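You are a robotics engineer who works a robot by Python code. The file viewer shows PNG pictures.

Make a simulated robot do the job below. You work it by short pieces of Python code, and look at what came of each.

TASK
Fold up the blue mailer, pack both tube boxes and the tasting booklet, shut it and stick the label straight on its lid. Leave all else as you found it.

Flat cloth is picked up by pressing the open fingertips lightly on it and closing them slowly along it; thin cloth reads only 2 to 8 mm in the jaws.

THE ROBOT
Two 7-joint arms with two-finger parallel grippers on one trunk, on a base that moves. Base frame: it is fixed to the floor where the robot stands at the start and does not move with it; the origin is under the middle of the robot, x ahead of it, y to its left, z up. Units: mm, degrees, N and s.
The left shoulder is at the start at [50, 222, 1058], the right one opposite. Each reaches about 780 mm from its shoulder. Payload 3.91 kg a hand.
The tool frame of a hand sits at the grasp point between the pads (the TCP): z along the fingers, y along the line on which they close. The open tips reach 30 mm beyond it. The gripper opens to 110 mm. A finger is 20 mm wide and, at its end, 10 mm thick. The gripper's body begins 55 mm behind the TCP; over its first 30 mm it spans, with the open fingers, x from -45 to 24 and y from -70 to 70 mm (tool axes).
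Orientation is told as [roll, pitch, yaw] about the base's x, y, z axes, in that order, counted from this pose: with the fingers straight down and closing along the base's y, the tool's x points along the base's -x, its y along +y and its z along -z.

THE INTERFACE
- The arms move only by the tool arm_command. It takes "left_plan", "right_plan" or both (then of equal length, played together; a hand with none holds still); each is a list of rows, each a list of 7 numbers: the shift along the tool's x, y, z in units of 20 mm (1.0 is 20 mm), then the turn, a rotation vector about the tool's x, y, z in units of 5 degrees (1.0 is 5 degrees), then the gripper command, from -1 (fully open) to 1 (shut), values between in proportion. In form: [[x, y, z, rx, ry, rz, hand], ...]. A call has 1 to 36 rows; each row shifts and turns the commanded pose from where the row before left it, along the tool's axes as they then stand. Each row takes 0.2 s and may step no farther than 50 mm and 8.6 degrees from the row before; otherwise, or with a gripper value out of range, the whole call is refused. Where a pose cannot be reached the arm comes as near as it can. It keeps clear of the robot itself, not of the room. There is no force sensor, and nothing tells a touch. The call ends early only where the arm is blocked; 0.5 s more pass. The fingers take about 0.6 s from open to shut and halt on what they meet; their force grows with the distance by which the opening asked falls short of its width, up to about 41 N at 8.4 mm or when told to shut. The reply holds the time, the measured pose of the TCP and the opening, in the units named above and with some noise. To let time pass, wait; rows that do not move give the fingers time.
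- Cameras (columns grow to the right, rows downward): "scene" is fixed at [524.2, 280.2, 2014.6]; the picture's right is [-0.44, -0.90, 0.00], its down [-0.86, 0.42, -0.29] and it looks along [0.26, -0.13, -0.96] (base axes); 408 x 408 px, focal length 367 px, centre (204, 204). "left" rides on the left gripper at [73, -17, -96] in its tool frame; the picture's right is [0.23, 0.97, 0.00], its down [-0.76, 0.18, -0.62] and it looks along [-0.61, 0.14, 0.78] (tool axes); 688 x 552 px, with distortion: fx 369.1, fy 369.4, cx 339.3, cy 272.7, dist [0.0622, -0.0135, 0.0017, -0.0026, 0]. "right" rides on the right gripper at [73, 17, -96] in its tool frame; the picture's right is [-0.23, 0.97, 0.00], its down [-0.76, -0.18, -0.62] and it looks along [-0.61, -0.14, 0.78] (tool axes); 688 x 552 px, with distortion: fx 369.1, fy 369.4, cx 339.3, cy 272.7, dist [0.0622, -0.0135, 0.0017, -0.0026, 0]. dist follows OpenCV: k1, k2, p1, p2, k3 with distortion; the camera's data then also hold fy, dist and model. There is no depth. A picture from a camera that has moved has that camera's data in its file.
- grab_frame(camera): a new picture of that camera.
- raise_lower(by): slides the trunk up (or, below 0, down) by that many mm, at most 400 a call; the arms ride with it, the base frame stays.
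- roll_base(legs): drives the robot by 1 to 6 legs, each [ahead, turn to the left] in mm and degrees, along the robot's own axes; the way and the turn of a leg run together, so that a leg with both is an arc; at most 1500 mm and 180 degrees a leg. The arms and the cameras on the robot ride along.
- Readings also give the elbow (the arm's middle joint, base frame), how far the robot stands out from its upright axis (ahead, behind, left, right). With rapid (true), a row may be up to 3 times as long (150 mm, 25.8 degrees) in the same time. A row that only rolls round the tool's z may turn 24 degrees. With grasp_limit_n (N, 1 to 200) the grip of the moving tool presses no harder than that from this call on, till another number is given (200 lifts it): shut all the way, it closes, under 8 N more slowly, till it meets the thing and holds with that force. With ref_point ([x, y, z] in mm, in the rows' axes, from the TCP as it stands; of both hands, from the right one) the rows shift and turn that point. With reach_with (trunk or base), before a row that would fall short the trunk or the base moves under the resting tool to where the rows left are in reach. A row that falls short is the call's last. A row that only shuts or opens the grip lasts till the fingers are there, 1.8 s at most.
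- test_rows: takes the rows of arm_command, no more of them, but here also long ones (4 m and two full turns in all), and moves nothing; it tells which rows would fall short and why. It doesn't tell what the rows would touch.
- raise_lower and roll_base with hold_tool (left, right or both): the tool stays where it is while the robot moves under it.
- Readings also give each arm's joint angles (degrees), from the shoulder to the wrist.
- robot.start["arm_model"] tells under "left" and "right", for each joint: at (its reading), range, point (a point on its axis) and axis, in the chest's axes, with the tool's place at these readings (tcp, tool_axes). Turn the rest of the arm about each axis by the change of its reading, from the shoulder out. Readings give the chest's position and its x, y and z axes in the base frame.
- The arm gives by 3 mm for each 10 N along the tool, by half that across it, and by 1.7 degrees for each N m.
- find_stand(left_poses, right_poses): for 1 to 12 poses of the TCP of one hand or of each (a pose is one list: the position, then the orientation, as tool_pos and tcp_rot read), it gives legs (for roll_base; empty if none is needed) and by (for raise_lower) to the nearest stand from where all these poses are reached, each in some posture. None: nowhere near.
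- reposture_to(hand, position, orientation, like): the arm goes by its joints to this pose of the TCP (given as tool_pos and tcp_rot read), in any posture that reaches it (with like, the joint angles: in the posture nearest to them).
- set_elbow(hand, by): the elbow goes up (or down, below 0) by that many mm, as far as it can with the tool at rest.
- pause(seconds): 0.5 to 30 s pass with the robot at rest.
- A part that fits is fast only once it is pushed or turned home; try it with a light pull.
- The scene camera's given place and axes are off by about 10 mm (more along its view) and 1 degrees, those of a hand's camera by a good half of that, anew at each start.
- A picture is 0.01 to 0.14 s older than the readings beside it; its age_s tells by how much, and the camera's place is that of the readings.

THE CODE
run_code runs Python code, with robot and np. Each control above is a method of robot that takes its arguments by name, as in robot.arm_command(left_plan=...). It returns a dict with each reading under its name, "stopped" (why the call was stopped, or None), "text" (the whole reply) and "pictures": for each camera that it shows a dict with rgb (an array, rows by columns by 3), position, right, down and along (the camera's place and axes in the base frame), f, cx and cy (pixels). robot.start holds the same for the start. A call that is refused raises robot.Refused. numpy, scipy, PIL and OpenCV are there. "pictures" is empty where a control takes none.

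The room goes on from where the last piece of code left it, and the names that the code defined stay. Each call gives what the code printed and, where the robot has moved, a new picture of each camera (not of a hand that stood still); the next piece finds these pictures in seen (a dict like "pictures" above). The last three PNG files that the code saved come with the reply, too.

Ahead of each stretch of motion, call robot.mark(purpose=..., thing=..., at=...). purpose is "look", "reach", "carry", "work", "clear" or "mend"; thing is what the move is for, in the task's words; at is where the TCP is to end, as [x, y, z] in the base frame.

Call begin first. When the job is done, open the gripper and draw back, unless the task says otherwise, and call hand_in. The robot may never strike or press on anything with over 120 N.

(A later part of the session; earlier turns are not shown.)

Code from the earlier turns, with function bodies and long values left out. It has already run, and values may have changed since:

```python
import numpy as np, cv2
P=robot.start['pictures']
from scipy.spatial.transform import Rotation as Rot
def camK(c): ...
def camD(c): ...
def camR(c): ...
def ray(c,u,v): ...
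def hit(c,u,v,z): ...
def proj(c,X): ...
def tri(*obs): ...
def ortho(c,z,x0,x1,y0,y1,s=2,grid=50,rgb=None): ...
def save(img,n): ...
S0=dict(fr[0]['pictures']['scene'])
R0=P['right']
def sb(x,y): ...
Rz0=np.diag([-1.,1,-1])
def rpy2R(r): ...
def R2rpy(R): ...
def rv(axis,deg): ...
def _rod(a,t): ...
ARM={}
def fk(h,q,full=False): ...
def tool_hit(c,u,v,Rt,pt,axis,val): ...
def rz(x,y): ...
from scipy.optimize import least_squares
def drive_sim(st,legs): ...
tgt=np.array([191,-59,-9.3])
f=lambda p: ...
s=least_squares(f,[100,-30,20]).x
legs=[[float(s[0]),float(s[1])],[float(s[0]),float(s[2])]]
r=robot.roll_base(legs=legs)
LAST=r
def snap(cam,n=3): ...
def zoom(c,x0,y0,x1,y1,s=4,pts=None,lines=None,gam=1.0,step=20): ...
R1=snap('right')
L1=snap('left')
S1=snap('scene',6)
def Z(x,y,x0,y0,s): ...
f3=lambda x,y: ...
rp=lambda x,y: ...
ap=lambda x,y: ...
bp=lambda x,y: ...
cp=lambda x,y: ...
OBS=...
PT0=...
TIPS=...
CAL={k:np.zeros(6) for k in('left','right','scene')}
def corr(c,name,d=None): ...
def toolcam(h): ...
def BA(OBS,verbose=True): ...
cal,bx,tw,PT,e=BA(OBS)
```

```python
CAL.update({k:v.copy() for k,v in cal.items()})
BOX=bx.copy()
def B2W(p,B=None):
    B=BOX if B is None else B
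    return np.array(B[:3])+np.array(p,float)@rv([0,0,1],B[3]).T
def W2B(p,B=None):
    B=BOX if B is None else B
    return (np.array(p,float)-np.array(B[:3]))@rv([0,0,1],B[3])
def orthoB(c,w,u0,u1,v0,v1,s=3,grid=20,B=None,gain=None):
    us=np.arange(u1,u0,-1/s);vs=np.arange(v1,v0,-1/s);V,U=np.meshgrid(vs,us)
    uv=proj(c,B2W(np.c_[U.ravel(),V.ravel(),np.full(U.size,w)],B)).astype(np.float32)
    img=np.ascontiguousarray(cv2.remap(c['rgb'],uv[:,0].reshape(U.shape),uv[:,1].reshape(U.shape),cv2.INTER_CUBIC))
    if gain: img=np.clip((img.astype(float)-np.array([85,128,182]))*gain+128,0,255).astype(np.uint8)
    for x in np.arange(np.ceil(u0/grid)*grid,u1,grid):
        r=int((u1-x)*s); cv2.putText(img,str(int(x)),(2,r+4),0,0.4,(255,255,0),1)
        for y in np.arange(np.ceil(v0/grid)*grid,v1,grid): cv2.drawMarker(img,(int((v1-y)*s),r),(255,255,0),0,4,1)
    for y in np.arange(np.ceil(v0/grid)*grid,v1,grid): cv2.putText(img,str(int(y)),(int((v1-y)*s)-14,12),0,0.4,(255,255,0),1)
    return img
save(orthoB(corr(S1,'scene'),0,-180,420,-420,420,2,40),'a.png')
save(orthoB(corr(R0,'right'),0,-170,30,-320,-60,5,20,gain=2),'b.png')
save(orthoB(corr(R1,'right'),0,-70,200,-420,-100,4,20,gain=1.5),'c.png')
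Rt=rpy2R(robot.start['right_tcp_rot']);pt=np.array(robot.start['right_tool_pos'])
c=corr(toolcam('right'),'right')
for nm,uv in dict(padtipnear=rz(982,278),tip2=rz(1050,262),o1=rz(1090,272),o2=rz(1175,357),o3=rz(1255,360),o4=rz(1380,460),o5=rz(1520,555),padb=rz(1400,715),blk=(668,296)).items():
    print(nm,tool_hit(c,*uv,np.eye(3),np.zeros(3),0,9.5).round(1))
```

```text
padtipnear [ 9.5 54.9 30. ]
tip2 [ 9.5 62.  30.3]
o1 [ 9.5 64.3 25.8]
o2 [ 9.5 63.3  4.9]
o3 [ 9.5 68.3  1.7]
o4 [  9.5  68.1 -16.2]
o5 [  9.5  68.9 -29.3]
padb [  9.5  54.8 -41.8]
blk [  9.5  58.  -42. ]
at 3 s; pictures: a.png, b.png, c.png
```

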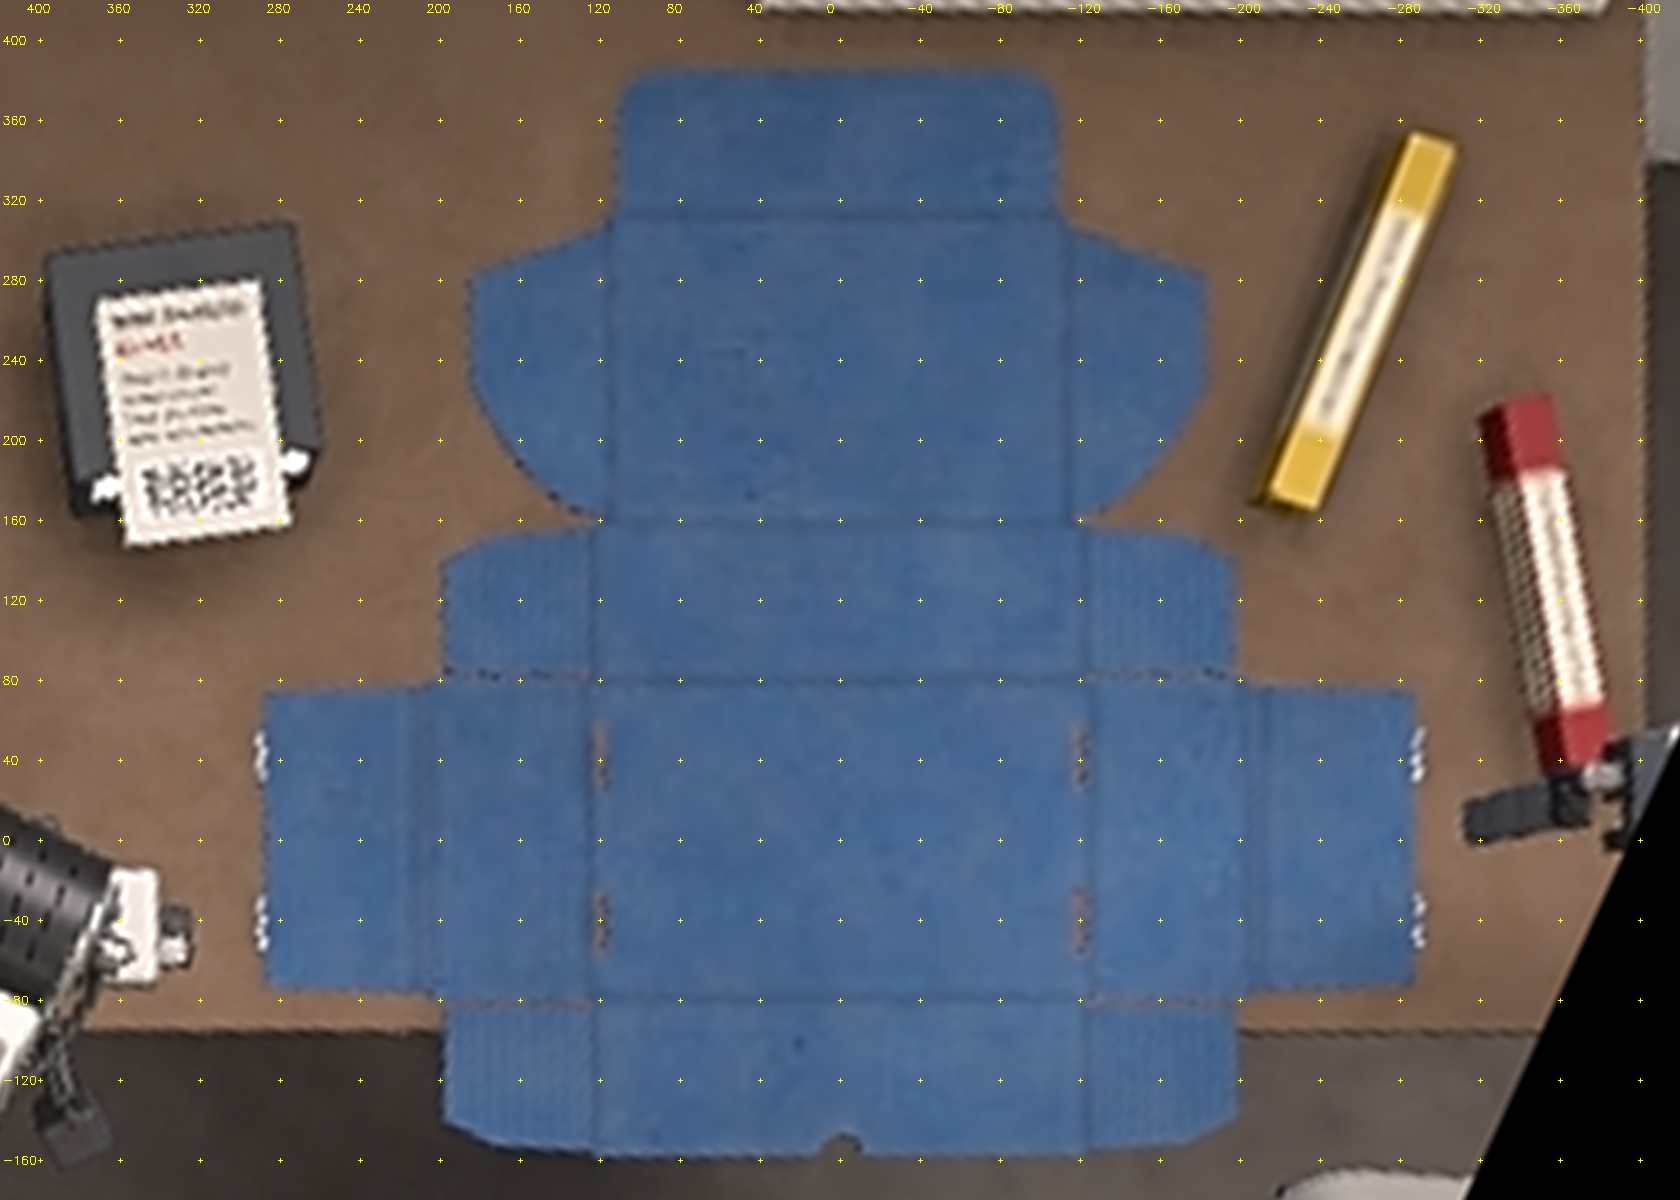

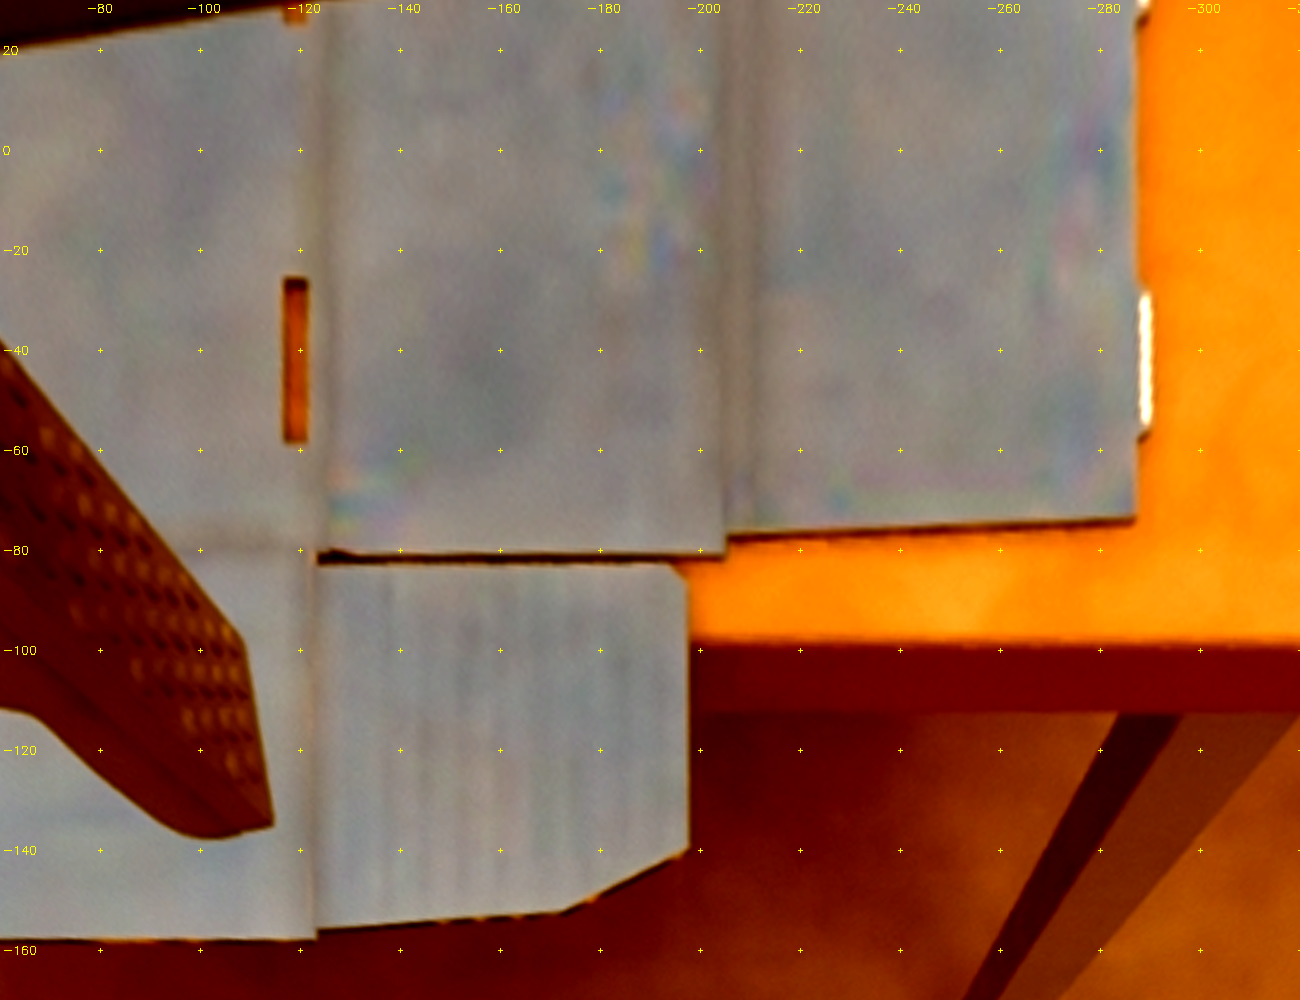

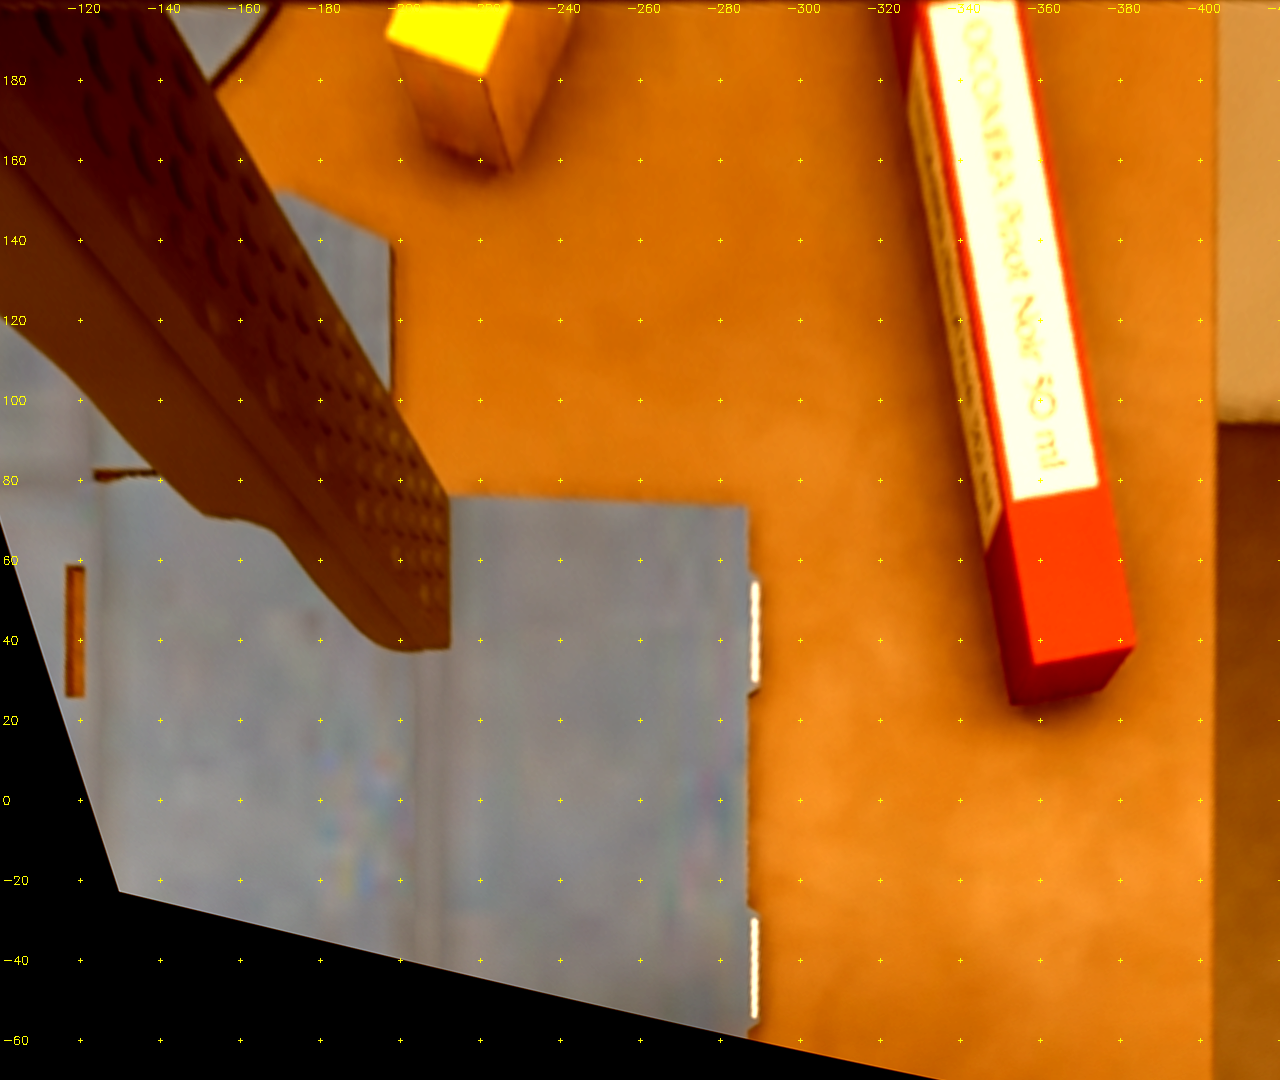

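```python
lib=r'''
import numpy as np, cv2
from scipy.spatial.transform import Rotation as Rot, Slerp
from scipy.optimize import least_squares
TH=2.0
def _T(axis,pt,deg):
    R=rv(axis,deg);M=np.eye(4);M[:3,:3]=R;M[:3,3]=np.array(pt)-R@np.array(pt);return M
def mir(poly,su=1,sv=1): return [(su*a,sv*b) for a,b in poly]
EAR=[(82.5,122.6),(82.5,193.5),(86,197.3),(139.3,197.3),(152.3,171.9),(155.5,122.6)]
OW=[(-80.4,125.3),(-80.4,204.7),(80.4,204.7),(80.4,125.3)]
SP=[(-76.5,204.7),(-76.5,211),(76.5,211),(76.5,204.7)]
IWP=[(-76.5,211),(-73.6,287),(-57,287),(-55,290),(-29,290),(-27,287),(27,287),(29,290),(55,290),(57,287),(73.6,287),(76.5,211)]
DFP=[(161,114.5),(165,132),(178,152),(200,171),(228,184),(281.5,184),(305,114.5)]
PAN={'base':(None,None,None,[(-79,-125.3),(-79,125.3),(79,125.3),(79,-125.3)]),
 'F':('base',(0,1,0),(-79,0),[(-79,-122.6),(-157.7,-122.6),(-157.7,-10),(-148,-6),(-148,6),(-157.7,10),(-157.7,122.6),(-79,122.6)]),
 'B':('base',(0,-1,0),(79,0),[(79,-122.6),(157.7,-122.6),(159.5,-115),(159.5,115),(157.7,122.6),(79,122.6)]),
 'lid':('B',(0,-1,0),(159.5,0),[(159.5,-114.5),(313,-114.5),(313,114.5),(159.5,114.5)]),
 'T':('lid',(0,-1,0),(313,0),[(313,-111),(368,-110),(380,-104),(385,-92),(385,92),(380,104),(368,110),(313,111)])}
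for s_,n_ in((1,'l'),(-1,'r')):
    PAN['EF'+n_]=('F',(s_,0,0),(0,s_*122.6),mir(EAR,-1,s_))
    PAN['EB'+n_]=('B',(s_,0,0),(0,s_*122.6),mir(EAR,1,s_))
    PAN['O'+n_]=('base',(s_,0,0),(0,s_*125.3),mir(OW,1,s_))
    PAN['S'+n_]=('O'+n_,(s_,0,0),(0,s_*204.7),mir(SP,1,s_))
    PAN['I'+n_]=('S'+n_,(s_,0,0),(0,s_*211),mir(IWP,1,s_))
    PAN['D'+n_]=('lid',(s_,0,0),(0,s_*114.5),mir(DFP,1,s_))
def panT(A):
    T={'base':np.eye(4)}
    for k,(par,ax,pt,_) in PAN.items():
        if par: T[k]=T[par]@_T(ax,(pt[0],pt[1],-TH/2),A.get(k,0))
    return T
def ptB(A,k,u,v,w=-TH/2,T=None):
    T=panT(A) if T is None else T
    return (T[k]@np.array([u,v,w,1.]))[:3]
def _samp(poly,st=5):
    P=np.array(poly,float);out=[]
    for a,b in zip(P,np.roll(P,-1,0)):
        n=max(1,int(np.linalg.norm(b-a)/(st/2)));out+=[a+(b-a)*i/n for i in range(n)]
    for u in np.arange(P[:,0].min(),P[:,0].max(),st):
        for v in np.arange(P[:,1].min(),P[:,1].max(),st):
            if cv2.pointPolygonTest(P.astype(np.float32),(float(u),float(v)),False)>0: out.append((u,v))
    out=np.array(out);return np.c_[out,np.full(len(out),-TH/2),np.ones(len(out))]
SAMP={k:_samp(v[3]) for k,v in PAN.items()}
def outlines(A,B=None,keys=None,w=-TH/2):
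    T=panT(A);out=[]
    for k in (keys or PAN):
        P=np.array(PAN[k][3]+[PAN[k][3][0]],float)
        P=np.vstack([np.linspace(a,b,6,endpoint=False) for a,b in zip(P[:-1],P[1:])]+[P[-1:]])
        out.append(B2W((np.c_[P,np.full(len(P),w),np.ones(len(P))]@T[k].T)[:,:3],B))
    return out
def overlay(c,name,A,box=None,s=2,B=None,keys=None,gam=1.,pts=None):
    c2=corr(c,name);H,W=c['rgb'].shape[:2];box=box or (0,0,W,H)
    return zoom(c,*box,s,lines=[proj(c2,L) for L in outlines(A,B,keys)],gam=gam,pts=None if pts is None else proj(c2,pts))
def handboxes(h,g):
    a=g/2;cy=17 if h=='right' else -17
    return {'f+':[((-10,a,3),(10,a+9,30)),((-10,a,-42),(10,a+14,3))],'f-':[((-10,-a-9,3),(10,-a,30)),((-10,-a-14,-42),(10,-a,3))],
      'body':[((-14,a,-60),(14,a+16,-42)),((-14,-a-16,-60),(14,-a,-42)),((-45,-60,-125),(24,60,-55))],
      'wrist':[((-45,-45,-235),(45,45,-125))],'cam':[((52,cy-25,-130),(103,cy+25,-78)),((24,cy-15,-135),(60,cy+15,-105))]}
def sdf(boxes,X):
    d=np.full(len(X),1e9)
    for lo,hi in boxes:
        lo=np.array(lo,float);hi=np.array(hi,float);q=np.abs(X-(lo+hi)/2)-(hi-lo)/2
        d=np.minimum(d,np.linalg.norm(np.maximum(q,0),axis=1)+np.minimum(q.max(1),0))
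    return d
def boxpts(boxes,st=12):
    out=[]
    for lo,hi in boxes:
        g=[np.linspace(a,b,max(2,int((b-a)/st)+1)) for a,b in zip(lo,hi)]
        G=np.stack(np.meshgrid(*g,indexing='ij'),-1).reshape(-1,3)
        out.append(G[((G==np.array(lo))|(G==np.array(hi))).any(1)])
    return np.vstack(out)
OBST={}
def clear(h,pose,g,A,B=None,other=None,thr=8,skip=()):
    p,R=pose;hb=handboxes(h,g);T=panT(A);out={}
    sets={k:B2W((SAMP[k]@T[k].T)[:,:3],B) for k in PAN if k not in skip}
    sets.update({k:v for k,v in OBST.items() if k not in skip})
    if other is not None:
        h2='left' if h=='right' else 'right';(p2,R2),g2=other
        sets['other']=np.vstack([boxpts(b) for b in handboxes(h2,g2).values()])@R2.T+p2
    for part,bx in hb.items():
        for k,X in sets.items():
            d=sdf(bx,(X-p)@R).min()-(1 if k in PAN else 0)
            if d<(thr if k!='other' else 40): out[part+':'+k]=round(float(d),1)
        X=boxpts(bx)@R.T+p;Xb=W2B(X,BOX0);m=(Xb[:,0]>-97)&(Xb[:,1]>-404)
        if m.any():
            d=X[m,2].min()-ZT
            if d<thr: out[part+':table']=round(float(d),1)
    return out
def RB(B=None): return rv([0,0,1],(BOX if B is None else B)[3])
def ori(z,x=None,y=None,B=None):
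    z=np.array(z,float);z/=np.linalg.norm(z)
    if x is not None:
        x=np.array(x,float);x=x-z*(x@z);x/=np.linalg.norm(x);y=np.cross(z,x)
    else:
        y=np.array(y,float);y=y-z*(y@z);y/=np.linalg.norm(y);x=np.cross(y,z)
    return RB(B)@np.c_[x,y,z]
def oriE(lean=0,tilt=0,yaw=0,spin=0,B=None):
    # lean: fingers toward +u; tilt: fingers toward +v; yaw about vertical; spin about tool z
    return RB(B)@rv([0,0,1],yaw)@rv([1,0,0],tilt)@rv([0,1,0],-lean)@Rz0@rv([0,0,1],spin)
def at(R,tp,bp,B=None): return (B2W(bp,B)-R@np.array(tp,float),R)
def chest(r=None):
    r=LAST if r is None else r
    U,_,Vt=np.linalg.svd(np.array(r['chest axes']).T);return np.array(r['chest position']),U@Vt
def ik(h,pose,q0,ch=None,it=60,mid=0.03):
    cp_,cR=chest() if ch is None else ch
    p=cR.T@(pose[0]-cp_);R=cR.T@pose[1];q=np.array(q0,float);rg=ARM[h]['rng'];c=rg.mean(1);hw=(rg[:,1]-rg[:,0])/2
    for i in range(it):
        pp,RR,pts,axs=fk(h,q,True)
        e=np.r_[p-pp,200*Rot.from_matrix(R@RR.T).as_rotvec()]
        J=np.vstack([np.cross(axs,pp-pts).T,200*axs.T])
        Jp=J.T@np.linalg.inv(J@J.T+25*np.eye(6));dq=np.degrees(Jp@e)
        if i<it-10:
            n=np.linalg.svd(J)[2][-1];x=(q-c)/hw;dq+=n*(n@(-mid*100*x**7))
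        m=np.abs(dq).max()
        if m>15:dq*=15/m
        q=np.clip(q+dq,rg[:,0]+1,rg[:,1]-1)
    return q,np.linalg.norm(e)
def ikpath(h,poses,q0=None,ch=None,show=True):
    q=np.array(LAST[h+'_joint angles']) if q0 is None else q0;prev=None
    for k,ps in enumerate(poses):
        for pp in (interp(prev,ps,4) if prev is not None else [ps]): q,e=ik(h,pp,q,ch,it=25)
        prev=ps
        if show:
            cp_,cR=chest() if ch is None else ch
            print(k,q.round(0),round(e,1),'elbow',W2B(cR@fk(h,q,True)[2][3]+cp_).round(0))
    return q
def interp(a,b,n):
    S=Slerp([0,1],Rot.from_matrix([a[1],b[1]]))
    return [(a[0]+(b[0]-a[0])*t,S(t).as_matrix()) for t in np.arange(1,n+1)/n]
def ang(Ra,Rb): return np.degrees(Rot.from_matrix(Ra.T@Rb).magnitude())
def meas(h,r=None):
    r=LAST if r is None else r
    return (np.array(r[h+'_tool_pos'],float),rpy2R(r[h+'_tcp_rot']))
def g2c(g): return float(np.clip(1-g/55.,-1,1))
def expand(h,wps,start=None,g0=None):
    # wps: (pose, gap, mm per row[, deg per row])
    cur=CMD[h] if start is None else start;g=GAP[h] if g0 is None else g0;out=[]
    for w in wps:
        ps,gg,sp=w[0] or cur,w[1],w[2];gg=g if gg is None else gg;da=w[3] if len(w)>3 else 8.
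        n=-sp if sp<0 else max(1,int(np.ceil(max(np.linalg.norm(ps[0]-cur[0])/sp,ang(cur[1],ps[1])/da)-1e-6)))
        for i,pp in enumerate(interp(cur,ps,n)): out.append((pp,g+(gg-g)*(i+1)/n))
        cur=ps;g=gg
    return out
def torows(h,seq,start=None):
    cur=CMD[h] if start is None else start;rows=[]
    for ps,g in seq:
        d=cur[1].T@(ps[0]-cur[0])/20;w=np.degrees(Rot.from_matrix(cur[1].T@ps[1]).as_rotvec())/5
        rows.append([float(x) for x in np.r_[d,w]]+[g2c(g)]);cur=ps
    return rows
def stretch(seq,n,start,g0):
    if len(seq)==n: return seq
    full=[(start,g0)]+seq;out=[]
    for t in np.arange(1,n+1)/n*len(seq):
        i=min(int(t),len(seq)-1);f=t-i;a,b=full[i],full[i+1]
        S=Slerp([0,1],Rot.from_matrix([a[0][1],b[0][1]]))
        out.append(((a[0][0]+(b[0][0]-a[0][0])*f,S(min(f,1)).as_matrix()),a[1]+(b[1]-a[1])*f))
    return out
def seqs(left,right,sync=True):
    S={h:expand(h,w) for h,w in(('left',left),('right',right)) if w}
    n=max(len(s) for s in S.values())
    for h in S: S[h]=stretch(S[h],n,CMD[h],GAP[h]) if sync else S[h]+[S[h][-1]]*(n-len(S[h]))
    return S,n
def test(left=None,right=None,sync=True):
    S,n=seqs(left,right,sync)
    if n>36: S={h:stretch(s,36,CMD[h],GAP[h]) for h,s in S.items()}
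    r=robot.test_rows(**{h+'_plan':torows(h,s) for h,s in S.items()});print(n,'rows:',r['text'])
def status(hs=('left','right')):
    for h in hs:
        m=meas(h);print(h,'tcpB',W2B(m[0]).round(1),'meas-cmd',(RB().T@(m[0]-CMD[h][0])).round(1),'rot',(RB().T@np.degrees(Rot.from_matrix(m[1]@CMD[h][1].T).as_rotvec())).round(1),'g',LAST[h+'_grip_width'],'q',LAST[h+'_joint angles'])
def go(left=None,right=None,sync=True,**kw):
    global LAST
    S,n=seqs(left,right,sync)
    k=int(np.ceil(n/36));m=int(np.ceil(n/k))
    for i in range(0,n,m):
        r=robot.arm_command(**{h+'_plan':torows(h,s[i:i+m]) for h,s in S.items()},**kw);LAST=r
        for h,s in S.items(): CMD[h],GAP[h]=s[i:i+m][-1]
        extra=[l for l in r['text'].split('\n') if not any(l.startswith(x) for x in('t:','left_','right_','trunk tr','robot x','stands','chest'))]
        if extra: print('\n'.join(extra))
        if r['stopped']:
            print('STOPPED',r['stopped']);status(S)
            for h in S: CMD[h]=meas(h)
            return False
    print('t',r['t'],'rows',n);status(S);return True
def mark(purpose,thing,pose): robot.mark(purpose=purpose,thing=thing,at=[float(round(x,1)) for x in pose[0]])
'''
open('lib.py','w').write(lib);exec(lib)
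BOX0=BOX.copy();ZT=BOX[2]-2
CMD={h:meas(h) for h in('left','right')};GAP={'left':110,'right':110}
A={}
save(overlay(S1,'scene',A,(200,125,400,310),7),'a.png')
cs=corr(S1,'scene')
save(zoom(S1,160,170,230,240,16,step=5),'b.png')
ps=[np.array(robot.grab_frame(camera='right')['pictures']['right']['position']) for i in range(6)];print(np.array(ps))
```

```text
[[ 468.9 -402.3 1024.1]
 [ 468.9 -402.3 1024.1]
 [ 468.9 -402.3 1024.1]
 [ 468.9 -402.3 1024.1]
 [ 468.9 -402.3 1024.1]
 [ 468.9 -402.3 1024.1]]
at 3 s; pictures: a.png, b.png
```

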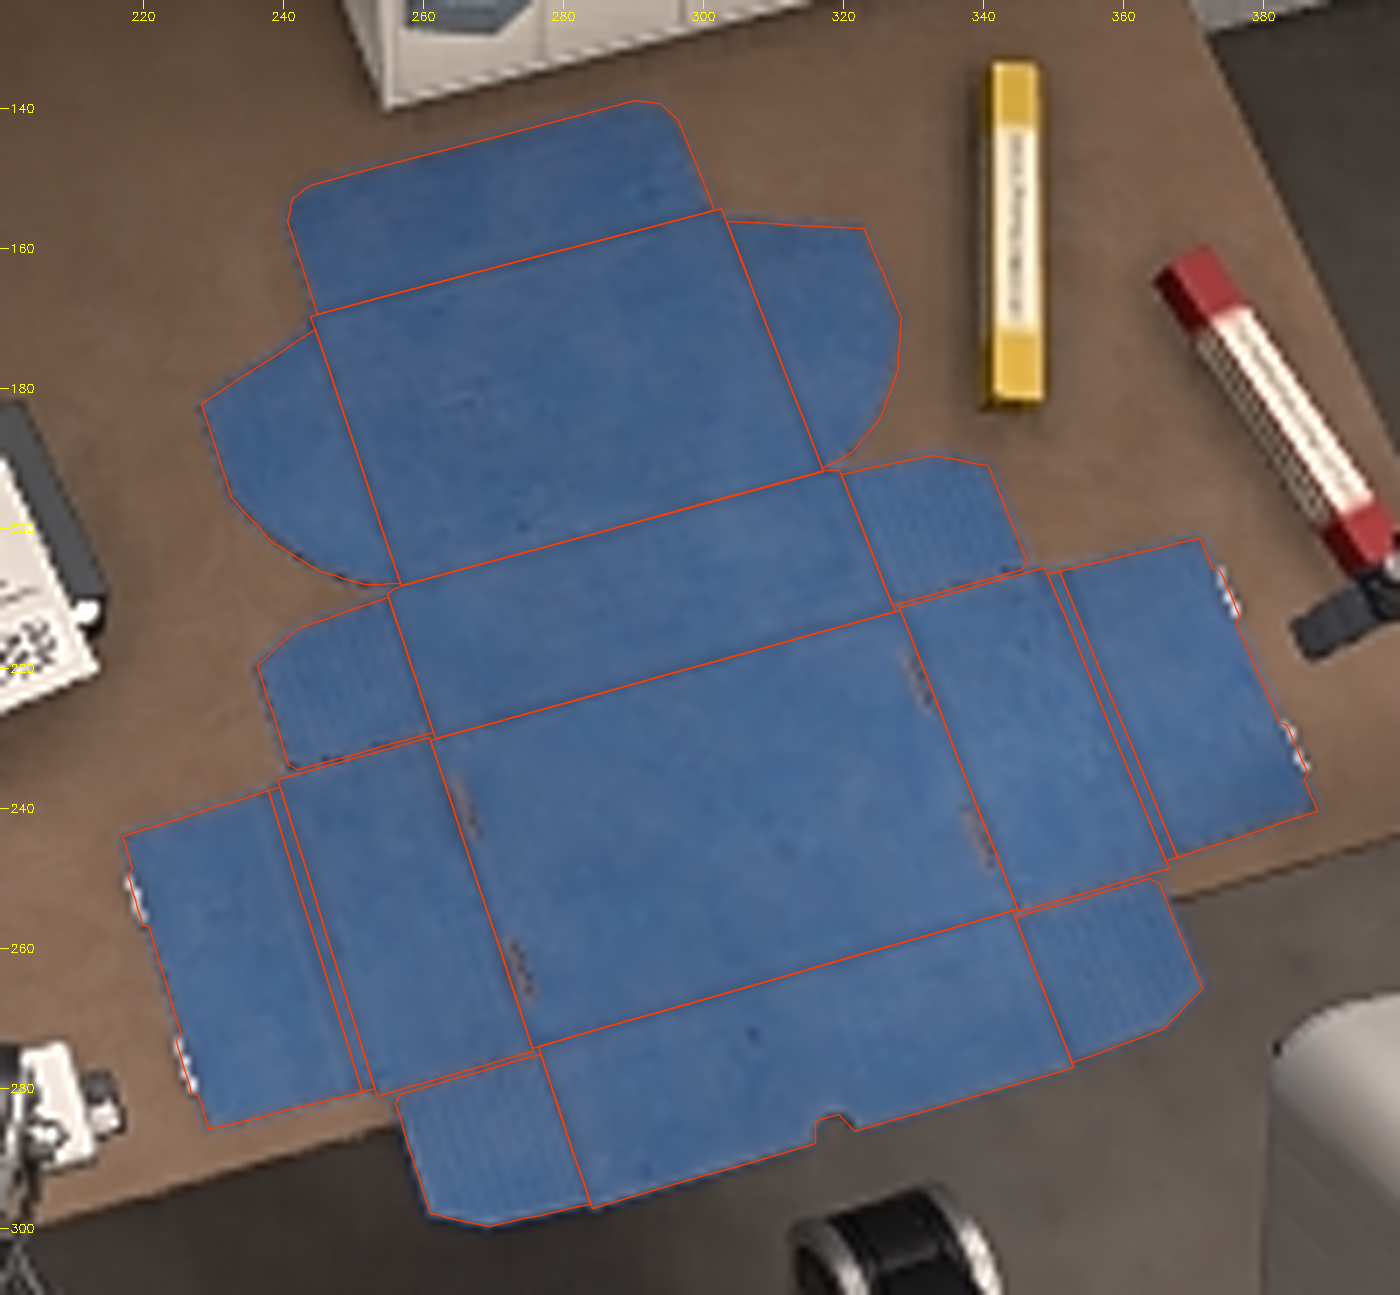

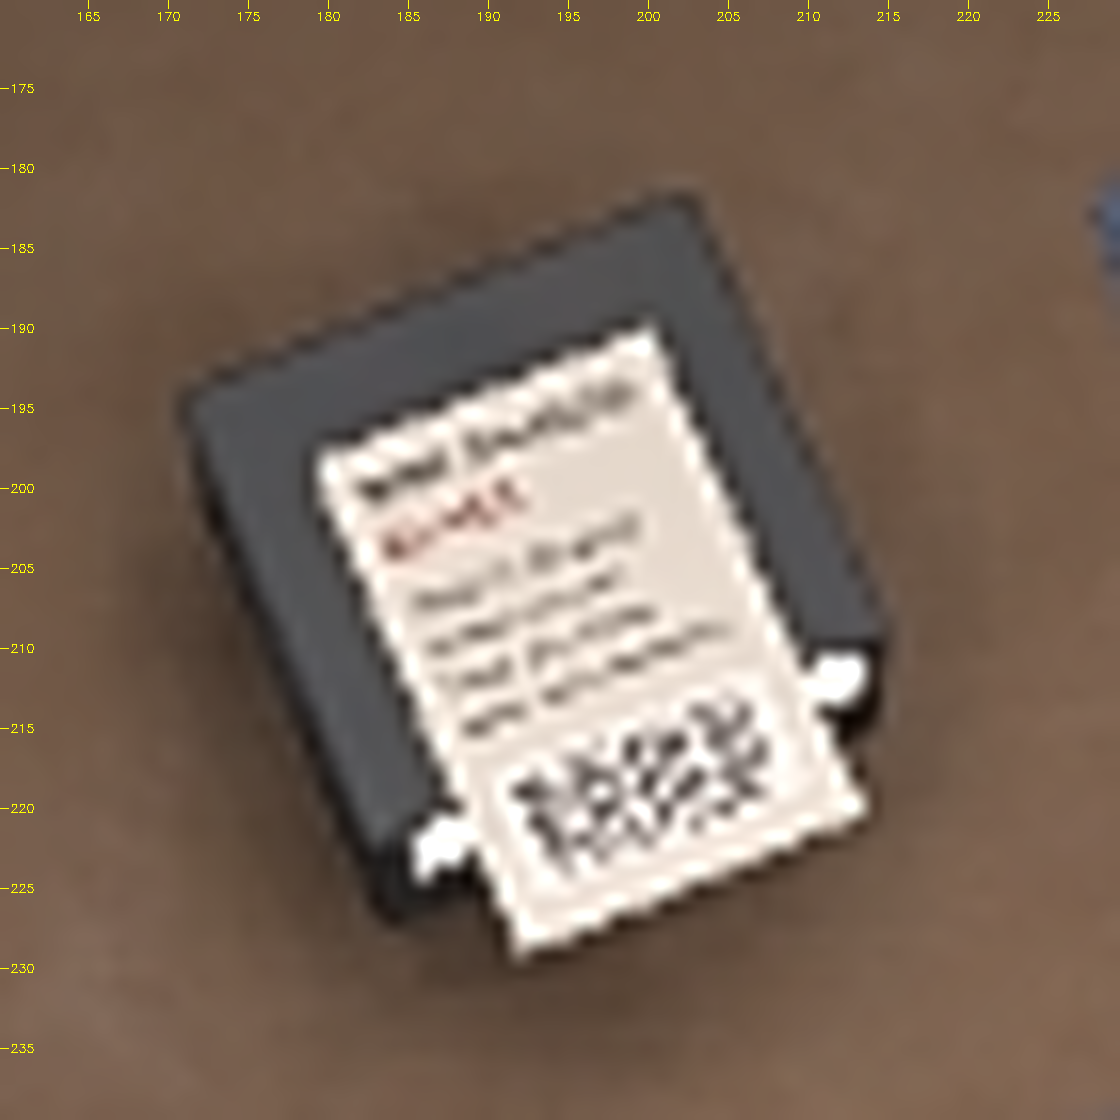

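```python
cs=corr(S1,'scene');cs0=corr(S0,'scene');cr1=corr(R1,'right')
# tube heights from the near-end vertical edges in the right camera
for nm,bot,top in(('red',ap(187,703),ap(172,763)),('yel',ap(917,1161),ap(950,1236))):
    b=hit(cr1,*bot,ZT);o,d=ray(cr1,*top);t=((b[:2]-o[:2])@d[:2])/(d[:2]@d[:2]);print(nm,W2B(b).round(1),W2B(o+t*d).round(1))
b16=lambda x,y:Z(x,y,160,170,16)
b=hit(cs,*b16(388,918),ZT);o,d=ray(cs,*b16(372,860));t=((b[:2]-o[:2])@d[:2])/(d[:2]@d[:2]);print('disp',W2B(b).round(1),W2B(o+t*d).round(1))
def prism(corners,z0,z1,st=6):
    c=np.array(corners)[:,:2];out=[]
    n1=int(np.linalg.norm(c[1]-c[0])/st)+2;n2=int(np.linalg.norm(c[3]-c[0])/st)+2
    for a in np.linspace(0,1,n1):
        for b in np.linspace(0,1,n2):
            p=(1-a)*(1-b)*c[0]+a*(1-b)*c[1]+a*b*c[2]+(1-a)*b*c[3]
            for z in (np.linspace(z0,z1,int((z1-z0)/st)+2) if a in(0,1) or b in(0,1) else [z1]): out.append([*p,z])
    return np.array(out)
RED=[hit(cs0,*sb(*p),ZT+24) for p in((1135,264),(1173,243),(1380,560),(1340,585))]
YEL=[hit(cs0,*sb(*p),ZT+24) for p in((956,62),(1003,62),(1010,401),(960,402))]
DIS=[hit(cs,*b16(*p),ZT+65) for p in((180,398),(690,190),(890,640),(372,860))]
print(W2B(RED).round(0),W2B(YEL).round(0),W2B(DIS).round(0))
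OBST['red']=prism(RED,ZT,ZT+24);OBST['yel']=prism(YEL,ZT,ZT+24);OBST['disp']=prism(DIS,ZT,ZT+75,10)
OBST['label']=prism([hit(cs,*b16(*p),ZT+65) for p in((316,455),(652,322),(868,812),(518,958))],ZT+60,ZT+75,10)
OBST['card']=prism(B2W([[412,35,0],[412,-390,0],[440,-390,0],[440,35,0]]),ZT,ZT+300,20)
for lean,yaw in((45,0),(45,-20),(35,0)):
    R=oriE(lean=lean,yaw=yaw);ps=at(R,(10,0,30),(-20,15,0));print(lean,yaw,clear('left',ps,100,{}))
    ikpath('left',[CMD['left'],ps])
    for b in(115,125,135): print(b,clear('left',ps,100,{'B':b},thr=15,skip=('base',)))
```

```text
red [  24.7 -352.9   -2. ] [  24.7 -353.    21.5]
yel [ 159.1 -227.4   -2. ] [ 159.1 -227.5   21.3]
disp [163.7 382.5  -2. ] [163.8 383.1  51.3]
[[ 212. -319.   22.]
 [ 217. -343.   22.]
 [  30. -374.   22.]
 [  23. -349.   22.]] [[ 346. -273.   22.]
 [ 339. -297.   22.]
 [ 159. -228.   22.]
 [ 165. -203.   22.]] [[270. 397.  63.]
 [286. 279.  63.]
 [178. 266.  63.]
 [161. 383.  63.]]
45 0 {'f+:base': 0.4, 'f+:table': 2.0, 'f-:base': 0.4, 'f-:table': 2.0}
0 [  78.   86.  -68.  114.  -87.   99. -152.] 0.0 elbow [-326.  519.  280.]
1 [  77.   15. -105.  125. -153.  100.  -69.] 0.0 elbow [-80. 286. 208.]
115 {'f+:table': 2.0, 'f-:table': 2.0, 'cam:F': 11.4}
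125 {'f+:table': 2.0, 'f-:table': 2.0, 'cam:F': 11.4}
135 {'f+:table': 2.0, 'f-:table': 2.0, 'body:lid': 13.3, 'wrist:lid': 13.3, 'wrist:T': 13.3, 'cam:F': 11.4}
45 -20 {'f+:base': 0.4, 'f+:table': 2.0, 'f-:base': 0.2, 'f-:table': 2.0}
0 [  78.   86.  -68.  114.  -87.   99. -152.] 0.0 elbow [-326.  519.  280.]
1 [  68.   29.  -98.  130. -161.   84.  -95.] 0.0 elbow [-114.  350.  176.]
115 {'f+:table': 2.0, 'f-:table': 2.0, 'cam:F': 10.6}
125 {'f+:table': 2.0, 'f-:table': 2.0, 'cam:F': 10.6}
135 {'f+:table': 2.0, 'f-:table': 2.0, 'body:lid': -3.3, 'body:T': 15.0, 'wrist:lid': -1.2, 'wrist:T': -2.8, 'cam:F': 10.6}
35 0 {'f+:base': 0.4, 'f+:table': 2.0, 'f-:base': 0.4, 'f-:table': 2.0}
0 [  78.   86.  -68.  114.  -87.   99. -152.] 0.0 elbow [-326.  519.  280.]
1 [  77.   18.  -99.  122. -141.   95.  -75.] 0.0 elbow [-81. 296. 214.]
115 {'f+:table': 2.0, 'f-:table': 2.0}
125 {'f+:table': 2.0, 'f-:table': 2.0}
135 {'f+:table': 2.0, 'f-:table': 2.0, 'body:lid': -11.2, 'wrist:lid': -16.1, 'wrist:T': -27.4}
at 3 s; pictures: none, as the robot has not moved
```

```python
HL=at(oriE(lean=45),(10,0,30),(-22,15,-4));HLg=100
def hook(al,be,dl,u=245,lean=17,g=90,ev=184,dz=0,slide=0):
    r=ev-114.5-dl;R=oriE(lean=lean,tilt=be)
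    return at(R,(10,-g/2,30-slide),(u,-114.5-r*np.cos(np.radians(al)),-2+dz+r*np.sin(np.radians(al))))
def fork(th,al,lam,d=25,u=250,side=-1,off=0,B=None,Ax={}):
    k='Dr' if side<0 else 'Dl';A_={'B':th,k:al};A_.update(Ax);T=panT(A_)[k]
    z=T[:3,:3]@np.array([np.sin(np.radians(lam)),-side*np.cos(np.radians(lam)),0]);n=T[:3,2]
    R=ori(z,y=-side*n,B=B)
    return at(R,(0,0,30),(T@[u,side*(114.5+d),-1+off,1])[:3],B),A_
path=[(hook(0,3,-8,dz=30),90,{}),(hook(0,3,-8),90,{}),(hook(0,3,0),90,{}),(hook(15,12,0),90,{'Dr':15}),(hook(30,30,0,slide=3),90,{'Dr':30}),(hook(35,45,0,slide=20,g=60),60,{'Dr':35})]
for th,al,lam in((0,35,20),(15,32,14),(30,25,8),(50,15,0),(70,10,-8),(90,5,-15),(110,5,-20),(125,5,-22),(135,5,-22)):
    ps,A_=fork(th,al,lam);path.append((ps,14,A_))
ikpath('right',[CMD['right']]+[p[0] for p in path])
for ps,g,A_ in path: print(A_,clear('right',ps,g,A_,other=(HL,HLg),thr=12))
test(right=[(p[0],p[1],50) for p in path])
test(left=[(HL,HLg,45)])
```

```text
0 [-33. 126.  28. 111. 116. -71.  35.] 0.0 elbow [-241. -455.  425.]
1 [-65. 146.  50.  61. 114. -51.  37.] 190.1 elbow [-119. -373.  377.]
2 [-65. 146.  47.  62. 114. -47.  38.] 207.0 elbow [-119. -373.  376.]
3 [-65. 146.  48.  62. 114. -47.  39.] 212.3 elbow [-119. -373.  376.]
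4 [-65. 146.  48.  61. 126. -45.  29.] 182.0 elbow [-119. -373.  376.]
5 [-65. 146.  45.  57. 157. -43.   7.] 153.1 elbow [-119. -374.  375.]
6 [-65. 146.  53.  56. 163. -44.  -5.] 195.8 elbow [-119. -372.  377.]
7 [-65. 140.  60.  69. 163. -33. -14.] 266.8 elbow [-135. -399.  372.]
8 [-65. 134.  65.  74. 163. -33. -28.] 259.5 elbow [-152. -420.  366.]
9 [-65. 128.  71.  79. 163. -37. -45.] 270.2 elbow [-171. -441.  359.]
10 [-65. 126.  74.  77. 163. -49. -65.] 247.2 elbow [-180. -449.  356.]
11 [-65. 124.  70.  81. 163. -54. -81.] 178.4 elbow [-188. -457.  351.]
12 [-65. 118.  64.  93. 163. -52. -97.] 107.8 elbow [-209. -474.  339.]
13 [ -65.  107.   57.  112.  163.  -38. -115.] 51.0 elbow [-258. -501.  313.]
14 [ -65.   98.   49.  124.  163.  -29. -136.] 45.3 elbow [-297. -513.  293.]
15 [ -65.   95.   44.  127.  163.  -26. -162.] 80.9 elbow [-314. -517.  283.]
{} {}
{} {'f+:lid': 2.9, 'f+:Dr': 11.9, 'f+:table': 4.7, 'f-:Dr': 7.0, 'f-:table': -0.5}
{} {'f+:lid': 2.8, 'f+:table': 4.7, 'f-:Dr': -0.9, 'f-:table': -0.5}
{'Dr': 15} {'f-:Dr': -0.8}
{'Dr': 30} {'f-:Dr': -0.5}
{'Dr': 35} {'f-:Dr': -0.3}
{'B': 0, 'Dr': 35} {'f+:Dr': 6.0, 'f-:Dr': 6.0, 'f-:table': 0.3, 'body:yel': -9.9, 'body:table': 7.3}
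{'B': 15, 'Dr': 32} {'f+:Dr': 6.0, 'f-:Dr': 6.0}
{'B': 30, 'Dr': 25} {'f+:Dr': 6.0, 'f-:Dr': 6.0}
{'B': 50, 'Dr': 15} {'f+:Dr': 6.0, 'f-:Dr': 6.0}
{'B': 70, 'Dr': 10} {'f+:Dr': 6.0, 'f-:Dr': 6.0}
{'B': 90, 'Dr': 5} {'f+:Dr': 6.0, 'f-:Dr': 6.0}
{'B': 110, 'Dr': 5} {'f+:Dr': 6.0, 'f-:Dr': 6.0}
{'B': 125, 'Dr': 5} {'f+:Dr': 6.0, 'f-:Dr': 6.0}
{'B': 135, 'Dr': 5} {'f+:Dr': 6.0, 'f-:Dr': 6.0}
38 rows: right hand would fall short: row 5, 6, 7, 8, 16, 17, 20, 21, 22, 23 (row 5: joint 1, 2 at its end (1 is at the shoulder); short by 42.0 mm and 2.0 degrees; another posture of the arm reaches the last pose; with reach_with the robot looks for a place from which the rows are in reach)
10 rows: every row is in reach
at 3 s; pictures: scene
```

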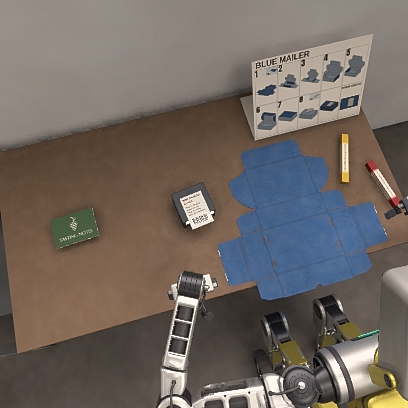

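```python
def sols(h,ps,n=40,ch=None):
    rg=ARM[h]['rng'];out=[];rs=np.random.RandomState(0)
    for i in range(n):
        q,e=ik(h,ps,rg[:,0]+rs.rand(7)*(rg[:,1]-rg[:,0]),ch,it=80)
        if e<1 and not any(np.abs(q-o).max()<25 for o in out): out.append(q)
    return out
ss=sols('right',path[0][0])
for q in ss:
    print('--',q.round(0));ikpath('right',[p[0] for p in path[::2]],q0=q)
```

```text
-- [  78.   16.  -69.   47. -117.   79. -150.]
0 [  79.   16.  -72.   47. -114.   77. -150.] 0.0 elbow [ -70. -283.  232.]
1 [  80.   15.  -82.   45. -107.   71. -148.] 0.0 elbow [ -68. -277.  233.]
2 [  78.   25.  -70.   48.  -86.   66. -158.] 0.0 elbow [ -84. -328.  228.]
3 [  59.   25.  -44.   44.  -78.   63. -171.] 16.1 elbow [-112. -330.  150.]
4 [  48.   21.  -11.   57.  -89.   77. -171.] 86.5 elbow [-135. -320.  108.]
5 [  42.   16.    6.   75.  -89.   98. -171.] 179.3 elbow [-150. -304.   83.]
6 [  22.   17.   14.  112.  -90.   99. -171.] 256.0 elbow [-232. -313.   26.]
7 [   0.   11.   22.  127.  -89.   93. -171.] 362.3 elbow [-338. -287.  -10.]
-- [  93.   16. -108.   47.  -83.   64. -148.]
0 [  92.   16. -106.   47.  -85.   65. -147.] 0.0 elbow [ -66. -284.  286.]
1 [  87.   15. -100.   45.  -91.   64. -147.] 0.0 elbow [ -65. -277.  261.]
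2 [  82.   26.  -81.   48.  -77.   62. -159.] 0.0 elbow [ -83. -332.  244.]
3 [  60.   25.  -47.   44.  -75.   62. -171.] 17.2 elbow [-112. -333.  154.]
4 [  48.   21.  -11.   57.  -89.   77. -171.] 86.5 elbow [-135. -320.  108.]
5 [  42.   16.    6.   75.  -89.   98. -171.] 179.3 elbow [-150. -304.   83.]
6 [  22.   17.   14.  112.  -90.   99. -171.] 256.0 elbow [-232. -313.   26.]
7 [   0.   11.   22.  127.  -89.   93. -171.] 362.3 elbow [-338. -287.  -10.]
-- [ 68.   8. -37.  47.  35. -88.  21.]
0 [ 68.   9. -38.  47.  36. -88.  22.] 0.0 elbow [ -77. -251.  184.]
1 [ 67.   8. -43.  45.  39. -83.  23.] 0.0 elbow [ -79. -249.  177.]
2 [ 65.  15. -30.  48.  59. -82.  18.] 0.0 elbow [ -87. -288.  174.]
3 [ 54.  17. -18.  44.  78. -72.   4.] 0.0 elbow [-114. -298.  126.]
4 [ 48.  20. -11.  57.  91. -77. -16.] 0.0 elbow [-135. -319.  108.]
5 [ 43.  26.  -8.  75. 105. -88. -44.] 0.0 elbow [-160. -349.   97.]
6 [ 19.  37.   1. 112. 104. -79. -67.] 0.0 elbow [-258. -400.   63.]
7 [ -7.  32.  13. 127. 101. -71. -97.] 0.0 elbow [-366. -383.   29.]
-- [ 66. -19.  31.  47. -32. -89.  -6.]
0 [ 65. -17.  27.  47. -28. -90.  -5.] 0.0 elbow [ -90. -139.  177.]
1 [ 61. -13.  13.  45. -16. -88.   1.] 0.0 elbow [ -93. -158.  158.]
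2 [ 63.  -6.  20.  48.  10. -94.   0.] 0.0 elbow [ -84. -195.  164.]
3 [ 55.  -1.  29.  44.  33. -88.  -6.] 0.0 elbow [-102. -223.  126.]
4 [ 50.   2.  23.  57.  57. -95. -21.] 0.0 elbow [-118. -239.  104.]
5 [  43.   15.    8.   75.   89. -100.  -42.] 0.0 elbow [-147. -297.   82.]
6 [ 20.  29.   6. 112.  98. -87. -65.] 0.0 elbow [-249. -367.   44.]
7 [ -5.  27.  15. 127.  98. -76. -96.] 0.0 elbow [-362. -360.   16.]
-- [ 80.  16. -74.  47.  68. -76.  31.]
0 [ 80.  16. -75.  47.  69. -76.  31.] 0.0 elbow [ -69. -284.  236.]
1 [ 78.  15. -76.  45.  68. -73.  31.] 0.0 elbow [ -70. -275.  223.]
2 [ 74.  24. -61.  48.  86. -70.  22.] 0.0 elbow [ -85. -323.  215.]
3 [ 59.  25. -45.  44. 103. -62.   4.] 0.0 elbow [-112. -332.  152.]
4 [ 52.  30. -32.  57. 110. -67. -18.] 0.0 elbow [-137. -357.  132.]
5 [ 45.  34. -20.  75. 115. -80. -47.] 0.0 elbow [-166. -380.  116.]
6 [ 20.  45.  -5. 112. 110. -71. -69.] 0.0 elbow [-265. -430.   88.]
7 [ -9.  38.  11. 127. 105. -64. -99.] 0.0 elbow [-370. -409.   49.]
-- [ 63.  -6.  -2.  47.  -0. -93.   7.]
0 [ 63.  -5.  -3.  47.   2. -93.   7.] 0.0 elbow [ -85. -191.  163.]
1 [ 61.  -3. -10.  45.   7. -89.  11.] 0.0 elbow [ -88. -198.  154.]
2 [ 62.   3.   0.  48.  30. -91.   9.] 0.0 elbow [ -86. -233.  157.]
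3 [ 53.   6.  10.  44.  51. -83.  -1.] 0.0 elbow [-109. -253.  118.]
4 [ 48.   9.  10.  57.  71. -88. -18.] 0.0 elbow [-126. -271.   99.]
5 [ 42.  19.   2.  75.  95. -96. -43.] 0.0 elbow [-152. -316.   85.]
6 [ 20.  31.   4. 112. 100. -85. -66.] 0.0 elbow [-252. -377.   49.]
7 [ -6.  28.  15. 127.  99. -75. -96.] 0.0 elbow [-363. -366.   20.]
at 3 s; pictures: none, as the robot has not moved
```

```python
ps=hook(0,3,-8,dz=95)
q1,e=ik('right',ps,[80,16,-74,47,68,-76,31]);print(q1.round(1),e)
q0=np.array(LAST['right_joint angles']);cp_,cR=chest()
for t in np.linspace(0,1,11):
    p,R=fk('right',q0+(q1-q0)*t);p=cR@p+cp_;R=cR@R
    print(W2B(p).round(0),(RB().T@R[:,2]).round(2),clear('right',(p,R),110,{},thr=40,other=(CMD['left'],110)))
```

```text
[ 86.8  16.6 -74.6  47.6  71.9 -82.4  30.6] 3.190111498696494e-13
[  -8. -309.  151.] [ 0.  0. -1.] {}
[   5. -393.  167.] [ 0.13  0.04 -0.99] {}
[   4. -459.  156.] [ 0.22  0.09 -0.97] {}
[   4. -495.  121.] [ 0.27  0.17 -0.95] {}
[  18. -498.   74.] [ 0.29  0.25 -0.92] {}
[  48. -468.   30.] [ 0.27  0.34 -0.9 ] {}
[  90. -413.    3.] [ 0.24  0.39 -0.89] {'f+:red': -3.8, 'f+:table': 3.4}
[ 137. -343.   -1.] [ 0.19  0.41 -0.89] {'f+:red': 21.1, 'f+:table': -1.4, 'f-:red': 28.4, 'f-:table': -54.6, 'body:red': 19.0, 'body:table': 13.9}
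[ 180. -270.   19.] [ 0.16  0.35 -0.92] {'f+:Dr': 31.4, 'f+:yel': 0.4, 'f+:table': 14.2, 'f-:red': -6.6, 'f-:table': -31.4, 'body:red': 8.3, 'body:table': 32.1}
[ 217. -204.   62.] [ 0.19  0.23 -0.95] {'f-:yel': -1.1, 'f-:table': 17.8}
[ 246. -149.  127.] [ 0.29  0.05 -0.95] {}
at 3 s; pictures: none, as the robot has not moved
```

```python
def family(h,ps,q,n=60,st=4):
    out=[]
    for sg in(1,-1):
        qq=np.array(q,float);prev=None
        for i in range(n):
            p,R,pts,axs=fk(h,qq,True);J=np.vstack([np.cross(axs,p-pts).T,200*axs.T]);nn=np.linalg.svd(J)[2][-1]
            if prev is None: nn=nn*sg*np.sign(nn[2])
            elif nn@prev<0: nn=-nn
            prev=nn;qq,e=ik(h,ps,qq+nn*st,it=8,mid=0)
            if e>1:break
            out.append(qq)
    return out
for dz,u in((120,245),(170,245),(120,180)):
    ps=hook(0,3,-8,dz=dz,u=u);q1,e=ik('right',ps,[80,16,-74,47,68,-76,31]);print('dz',dz,u,e,W2B(ps[0]).round(0))
    for q in sorted(family('right',ps,q1),key=lambda q:q[2])[::8]:
        pts=np.array([W2B(cR@fk('right',q0+(q-q0)*t)[0]+cp_) for t in np.linspace(0,1,21)])
        a,b=pts[0],pts[-1];d=np.linalg.norm(np.cross(pts-a,(b-a)/np.linalg.norm(b-a)),axis=1).max()
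        print('  ',q.round(0),'minz',pts[:,2].min().round(0),'dev',d.round(0))
```

```text
dz 120 245 1.2154342558366118e-13 [ 246. -149.  152.]
   [ 114.    7. -146.   47.  142.  -59.   22.] minz -43.0 dev 199.0
   [ 109.   13. -126.   47.  121.  -65.   28.] minz -25.0 dev 181.0
   [ 101.   16. -105.   46.  100.  -73.   31.] minz -8.0 dev 184.0
   [ 93.  17. -83.  46.  80. -81.  31.] minz 6.0 dev 195.0
   [ 84.  14. -58.  46.  58. -90.  27.] minz 18.0 dev 213.0
   [ 77.   8. -37.  46.  38. -97.  22.] minz 24.0 dev 232.0
   [  73.    0.  -16.   46.   17. -101.   14.] minz 28.0 dev 254.0
   [  73.   -8.    4.   46.   -5. -102.    5.] minz 32.0 dev 280.0
   [ 75. -16.  24.  46. -27. -99.  -4.] minz 33.0 dev 309.0
dz 170 245 2.603179125839605e-13 [ 246. -149.  202.]
   [ 118.    6. -146.   42.  145.  -65.   19.] minz -28.0 dev 199.0
   [ 118.    6. -146.   42.  145.  -65.   19.] minz -28.0 dev 199.0
   [ 118.    6. -146.   42.  145.  -65.   19.] minz -28.0 dev 199.0
   [ 118.    6. -146.   42.  145.  -65.   19.] minz -28.0 dev 199.0
   [ 118.    6. -146.   42.  145.  -65.   19.] minz -28.0 dev 199.0
   [ 114.   10. -129.   42.  127.  -70.   24.] minz -12.0 dev 179.0
   [ 107.   14. -108.   42.  106.  -77.   28.] minz 7.0 dev 176.0
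   [ 99.  15. -85.  42.  85. -85.  29.] minz 24.0 dev 186.0
   [ 91.  12. -61.  42.  63. -93.  26.] minz 39.0 dev 205.0
   [ 85.   7. -39.  42.  42. -99.  21.] minz 48.0 dev 225.0
   [  81.    1.  -18.   42.   20. -104.   14.] minz 55.0 dev 250.0
   [  80.   -7.    2.   42.   -2. -105.    6.] minz 59.0 dev 278.0
   [  81.  -14.   22.   42.  -24. -103.   -2.] minz 61.0 dev 310.0
   [ 86. -21.  44.  42. -45. -99.  -8.] minz 59.0 dev 345.0
dz 120 180 1.09242088621199e-13 [ 181. -149.  152.]
   [ 126.   15. -146.   75.  132.  -50.   36.] minz 30.0 dev 140.0
   [ 118.   23. -127.   75.  113.  -60.   43.] minz 37.0 dev 119.0
   [ 106.   29. -107.   75.   96.  -71.   47.] minz 44.0 dev 126.0
   [ 93.  30. -85.  75.  81. -83.  46.] minz 49.0 dev 136.0
   [ 79.  26. -60.  75.  63. -96.  42.] minz 51.0 dev 149.0
   [  69.   18.  -40.   75.   46. -106.   35.] minz 48.0 dev 163.0
   [  63.    8.  -23.   75.   26. -114.   24.] minz 42.0 dev 180.0
at 3 s; pictures: none, as the robot has not moved
```

```python
def repost(h,ps,like):
    global LAST
    r=robot.reposture_to(hand=h,position=[float(x) for x in ps[0]],orientation=[float(x) for x in R2rpy(ps[1])],like=[float(x) for x in like])
    LAST=r;CMD[h]=ps;print(r['text']);status([h])
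ps=hook(0,3,-8,dz=125,u=170)
q1,e=ik('right',ps,[96,30,-88,78,81,-81,46],mid=0);print(q1.round(0),e)
mark('reach','blue mailer lid flap',hook(0,3,-8))
try: repost('right',ps,q1)
except robot.Refused as ex: print('refused',ex)
```

```text
[ 96.  31. -88.  78.  83. -82.  48.] 2.660583071641581e-13
t: 7.9
left_tool_pos: [598.9, 283.9, 916.8]
left_tcp_rot: [-0.1, -0.1, -8.9]
left_grip_width: 109.8
left_joint angles: [77.8, 86.2, -67.4, 114.1, -86.4, 99.7, -151.9]
left_elbow: [360.3, 439.8, 1057.9]
right_tool_pos: [741.0, -301.1, 934.1]
right_tcp_rot: [3.1, -17.0, -10.6]
right_grip_width: 109.8
right_joint angles: [93.4, 31.2, -84.2, 78.3, 80.6, -84.5, 48.4]
right_elbow: [446.8, -462.2, 1075.8]
trunk travel left (down, up): [-300.0, 182.0]
robot x, y, heading: [190.8, -58.6, -8.9]
stands out: [604.0, 293.0, 579.0, 425.0]
chest position: [193.0, -59.5, 1057.6]
chest axes: [[0.9882, -0.1534, -0.0001], [0.1534, 0.9882, 0.0], [0.0001, 0.0, 1.0]]
right tcpB [ 171.9 -148.8  156.1] meas-cmd [ 1.1 -0.1 -0.8] rot [-0.  -0.  -0.2] g 109.8 q [93.4, 31.2, -84.2, 78.3, 80.6, -84.5, 48.4]
at 8 s; pictures: scene, right
```

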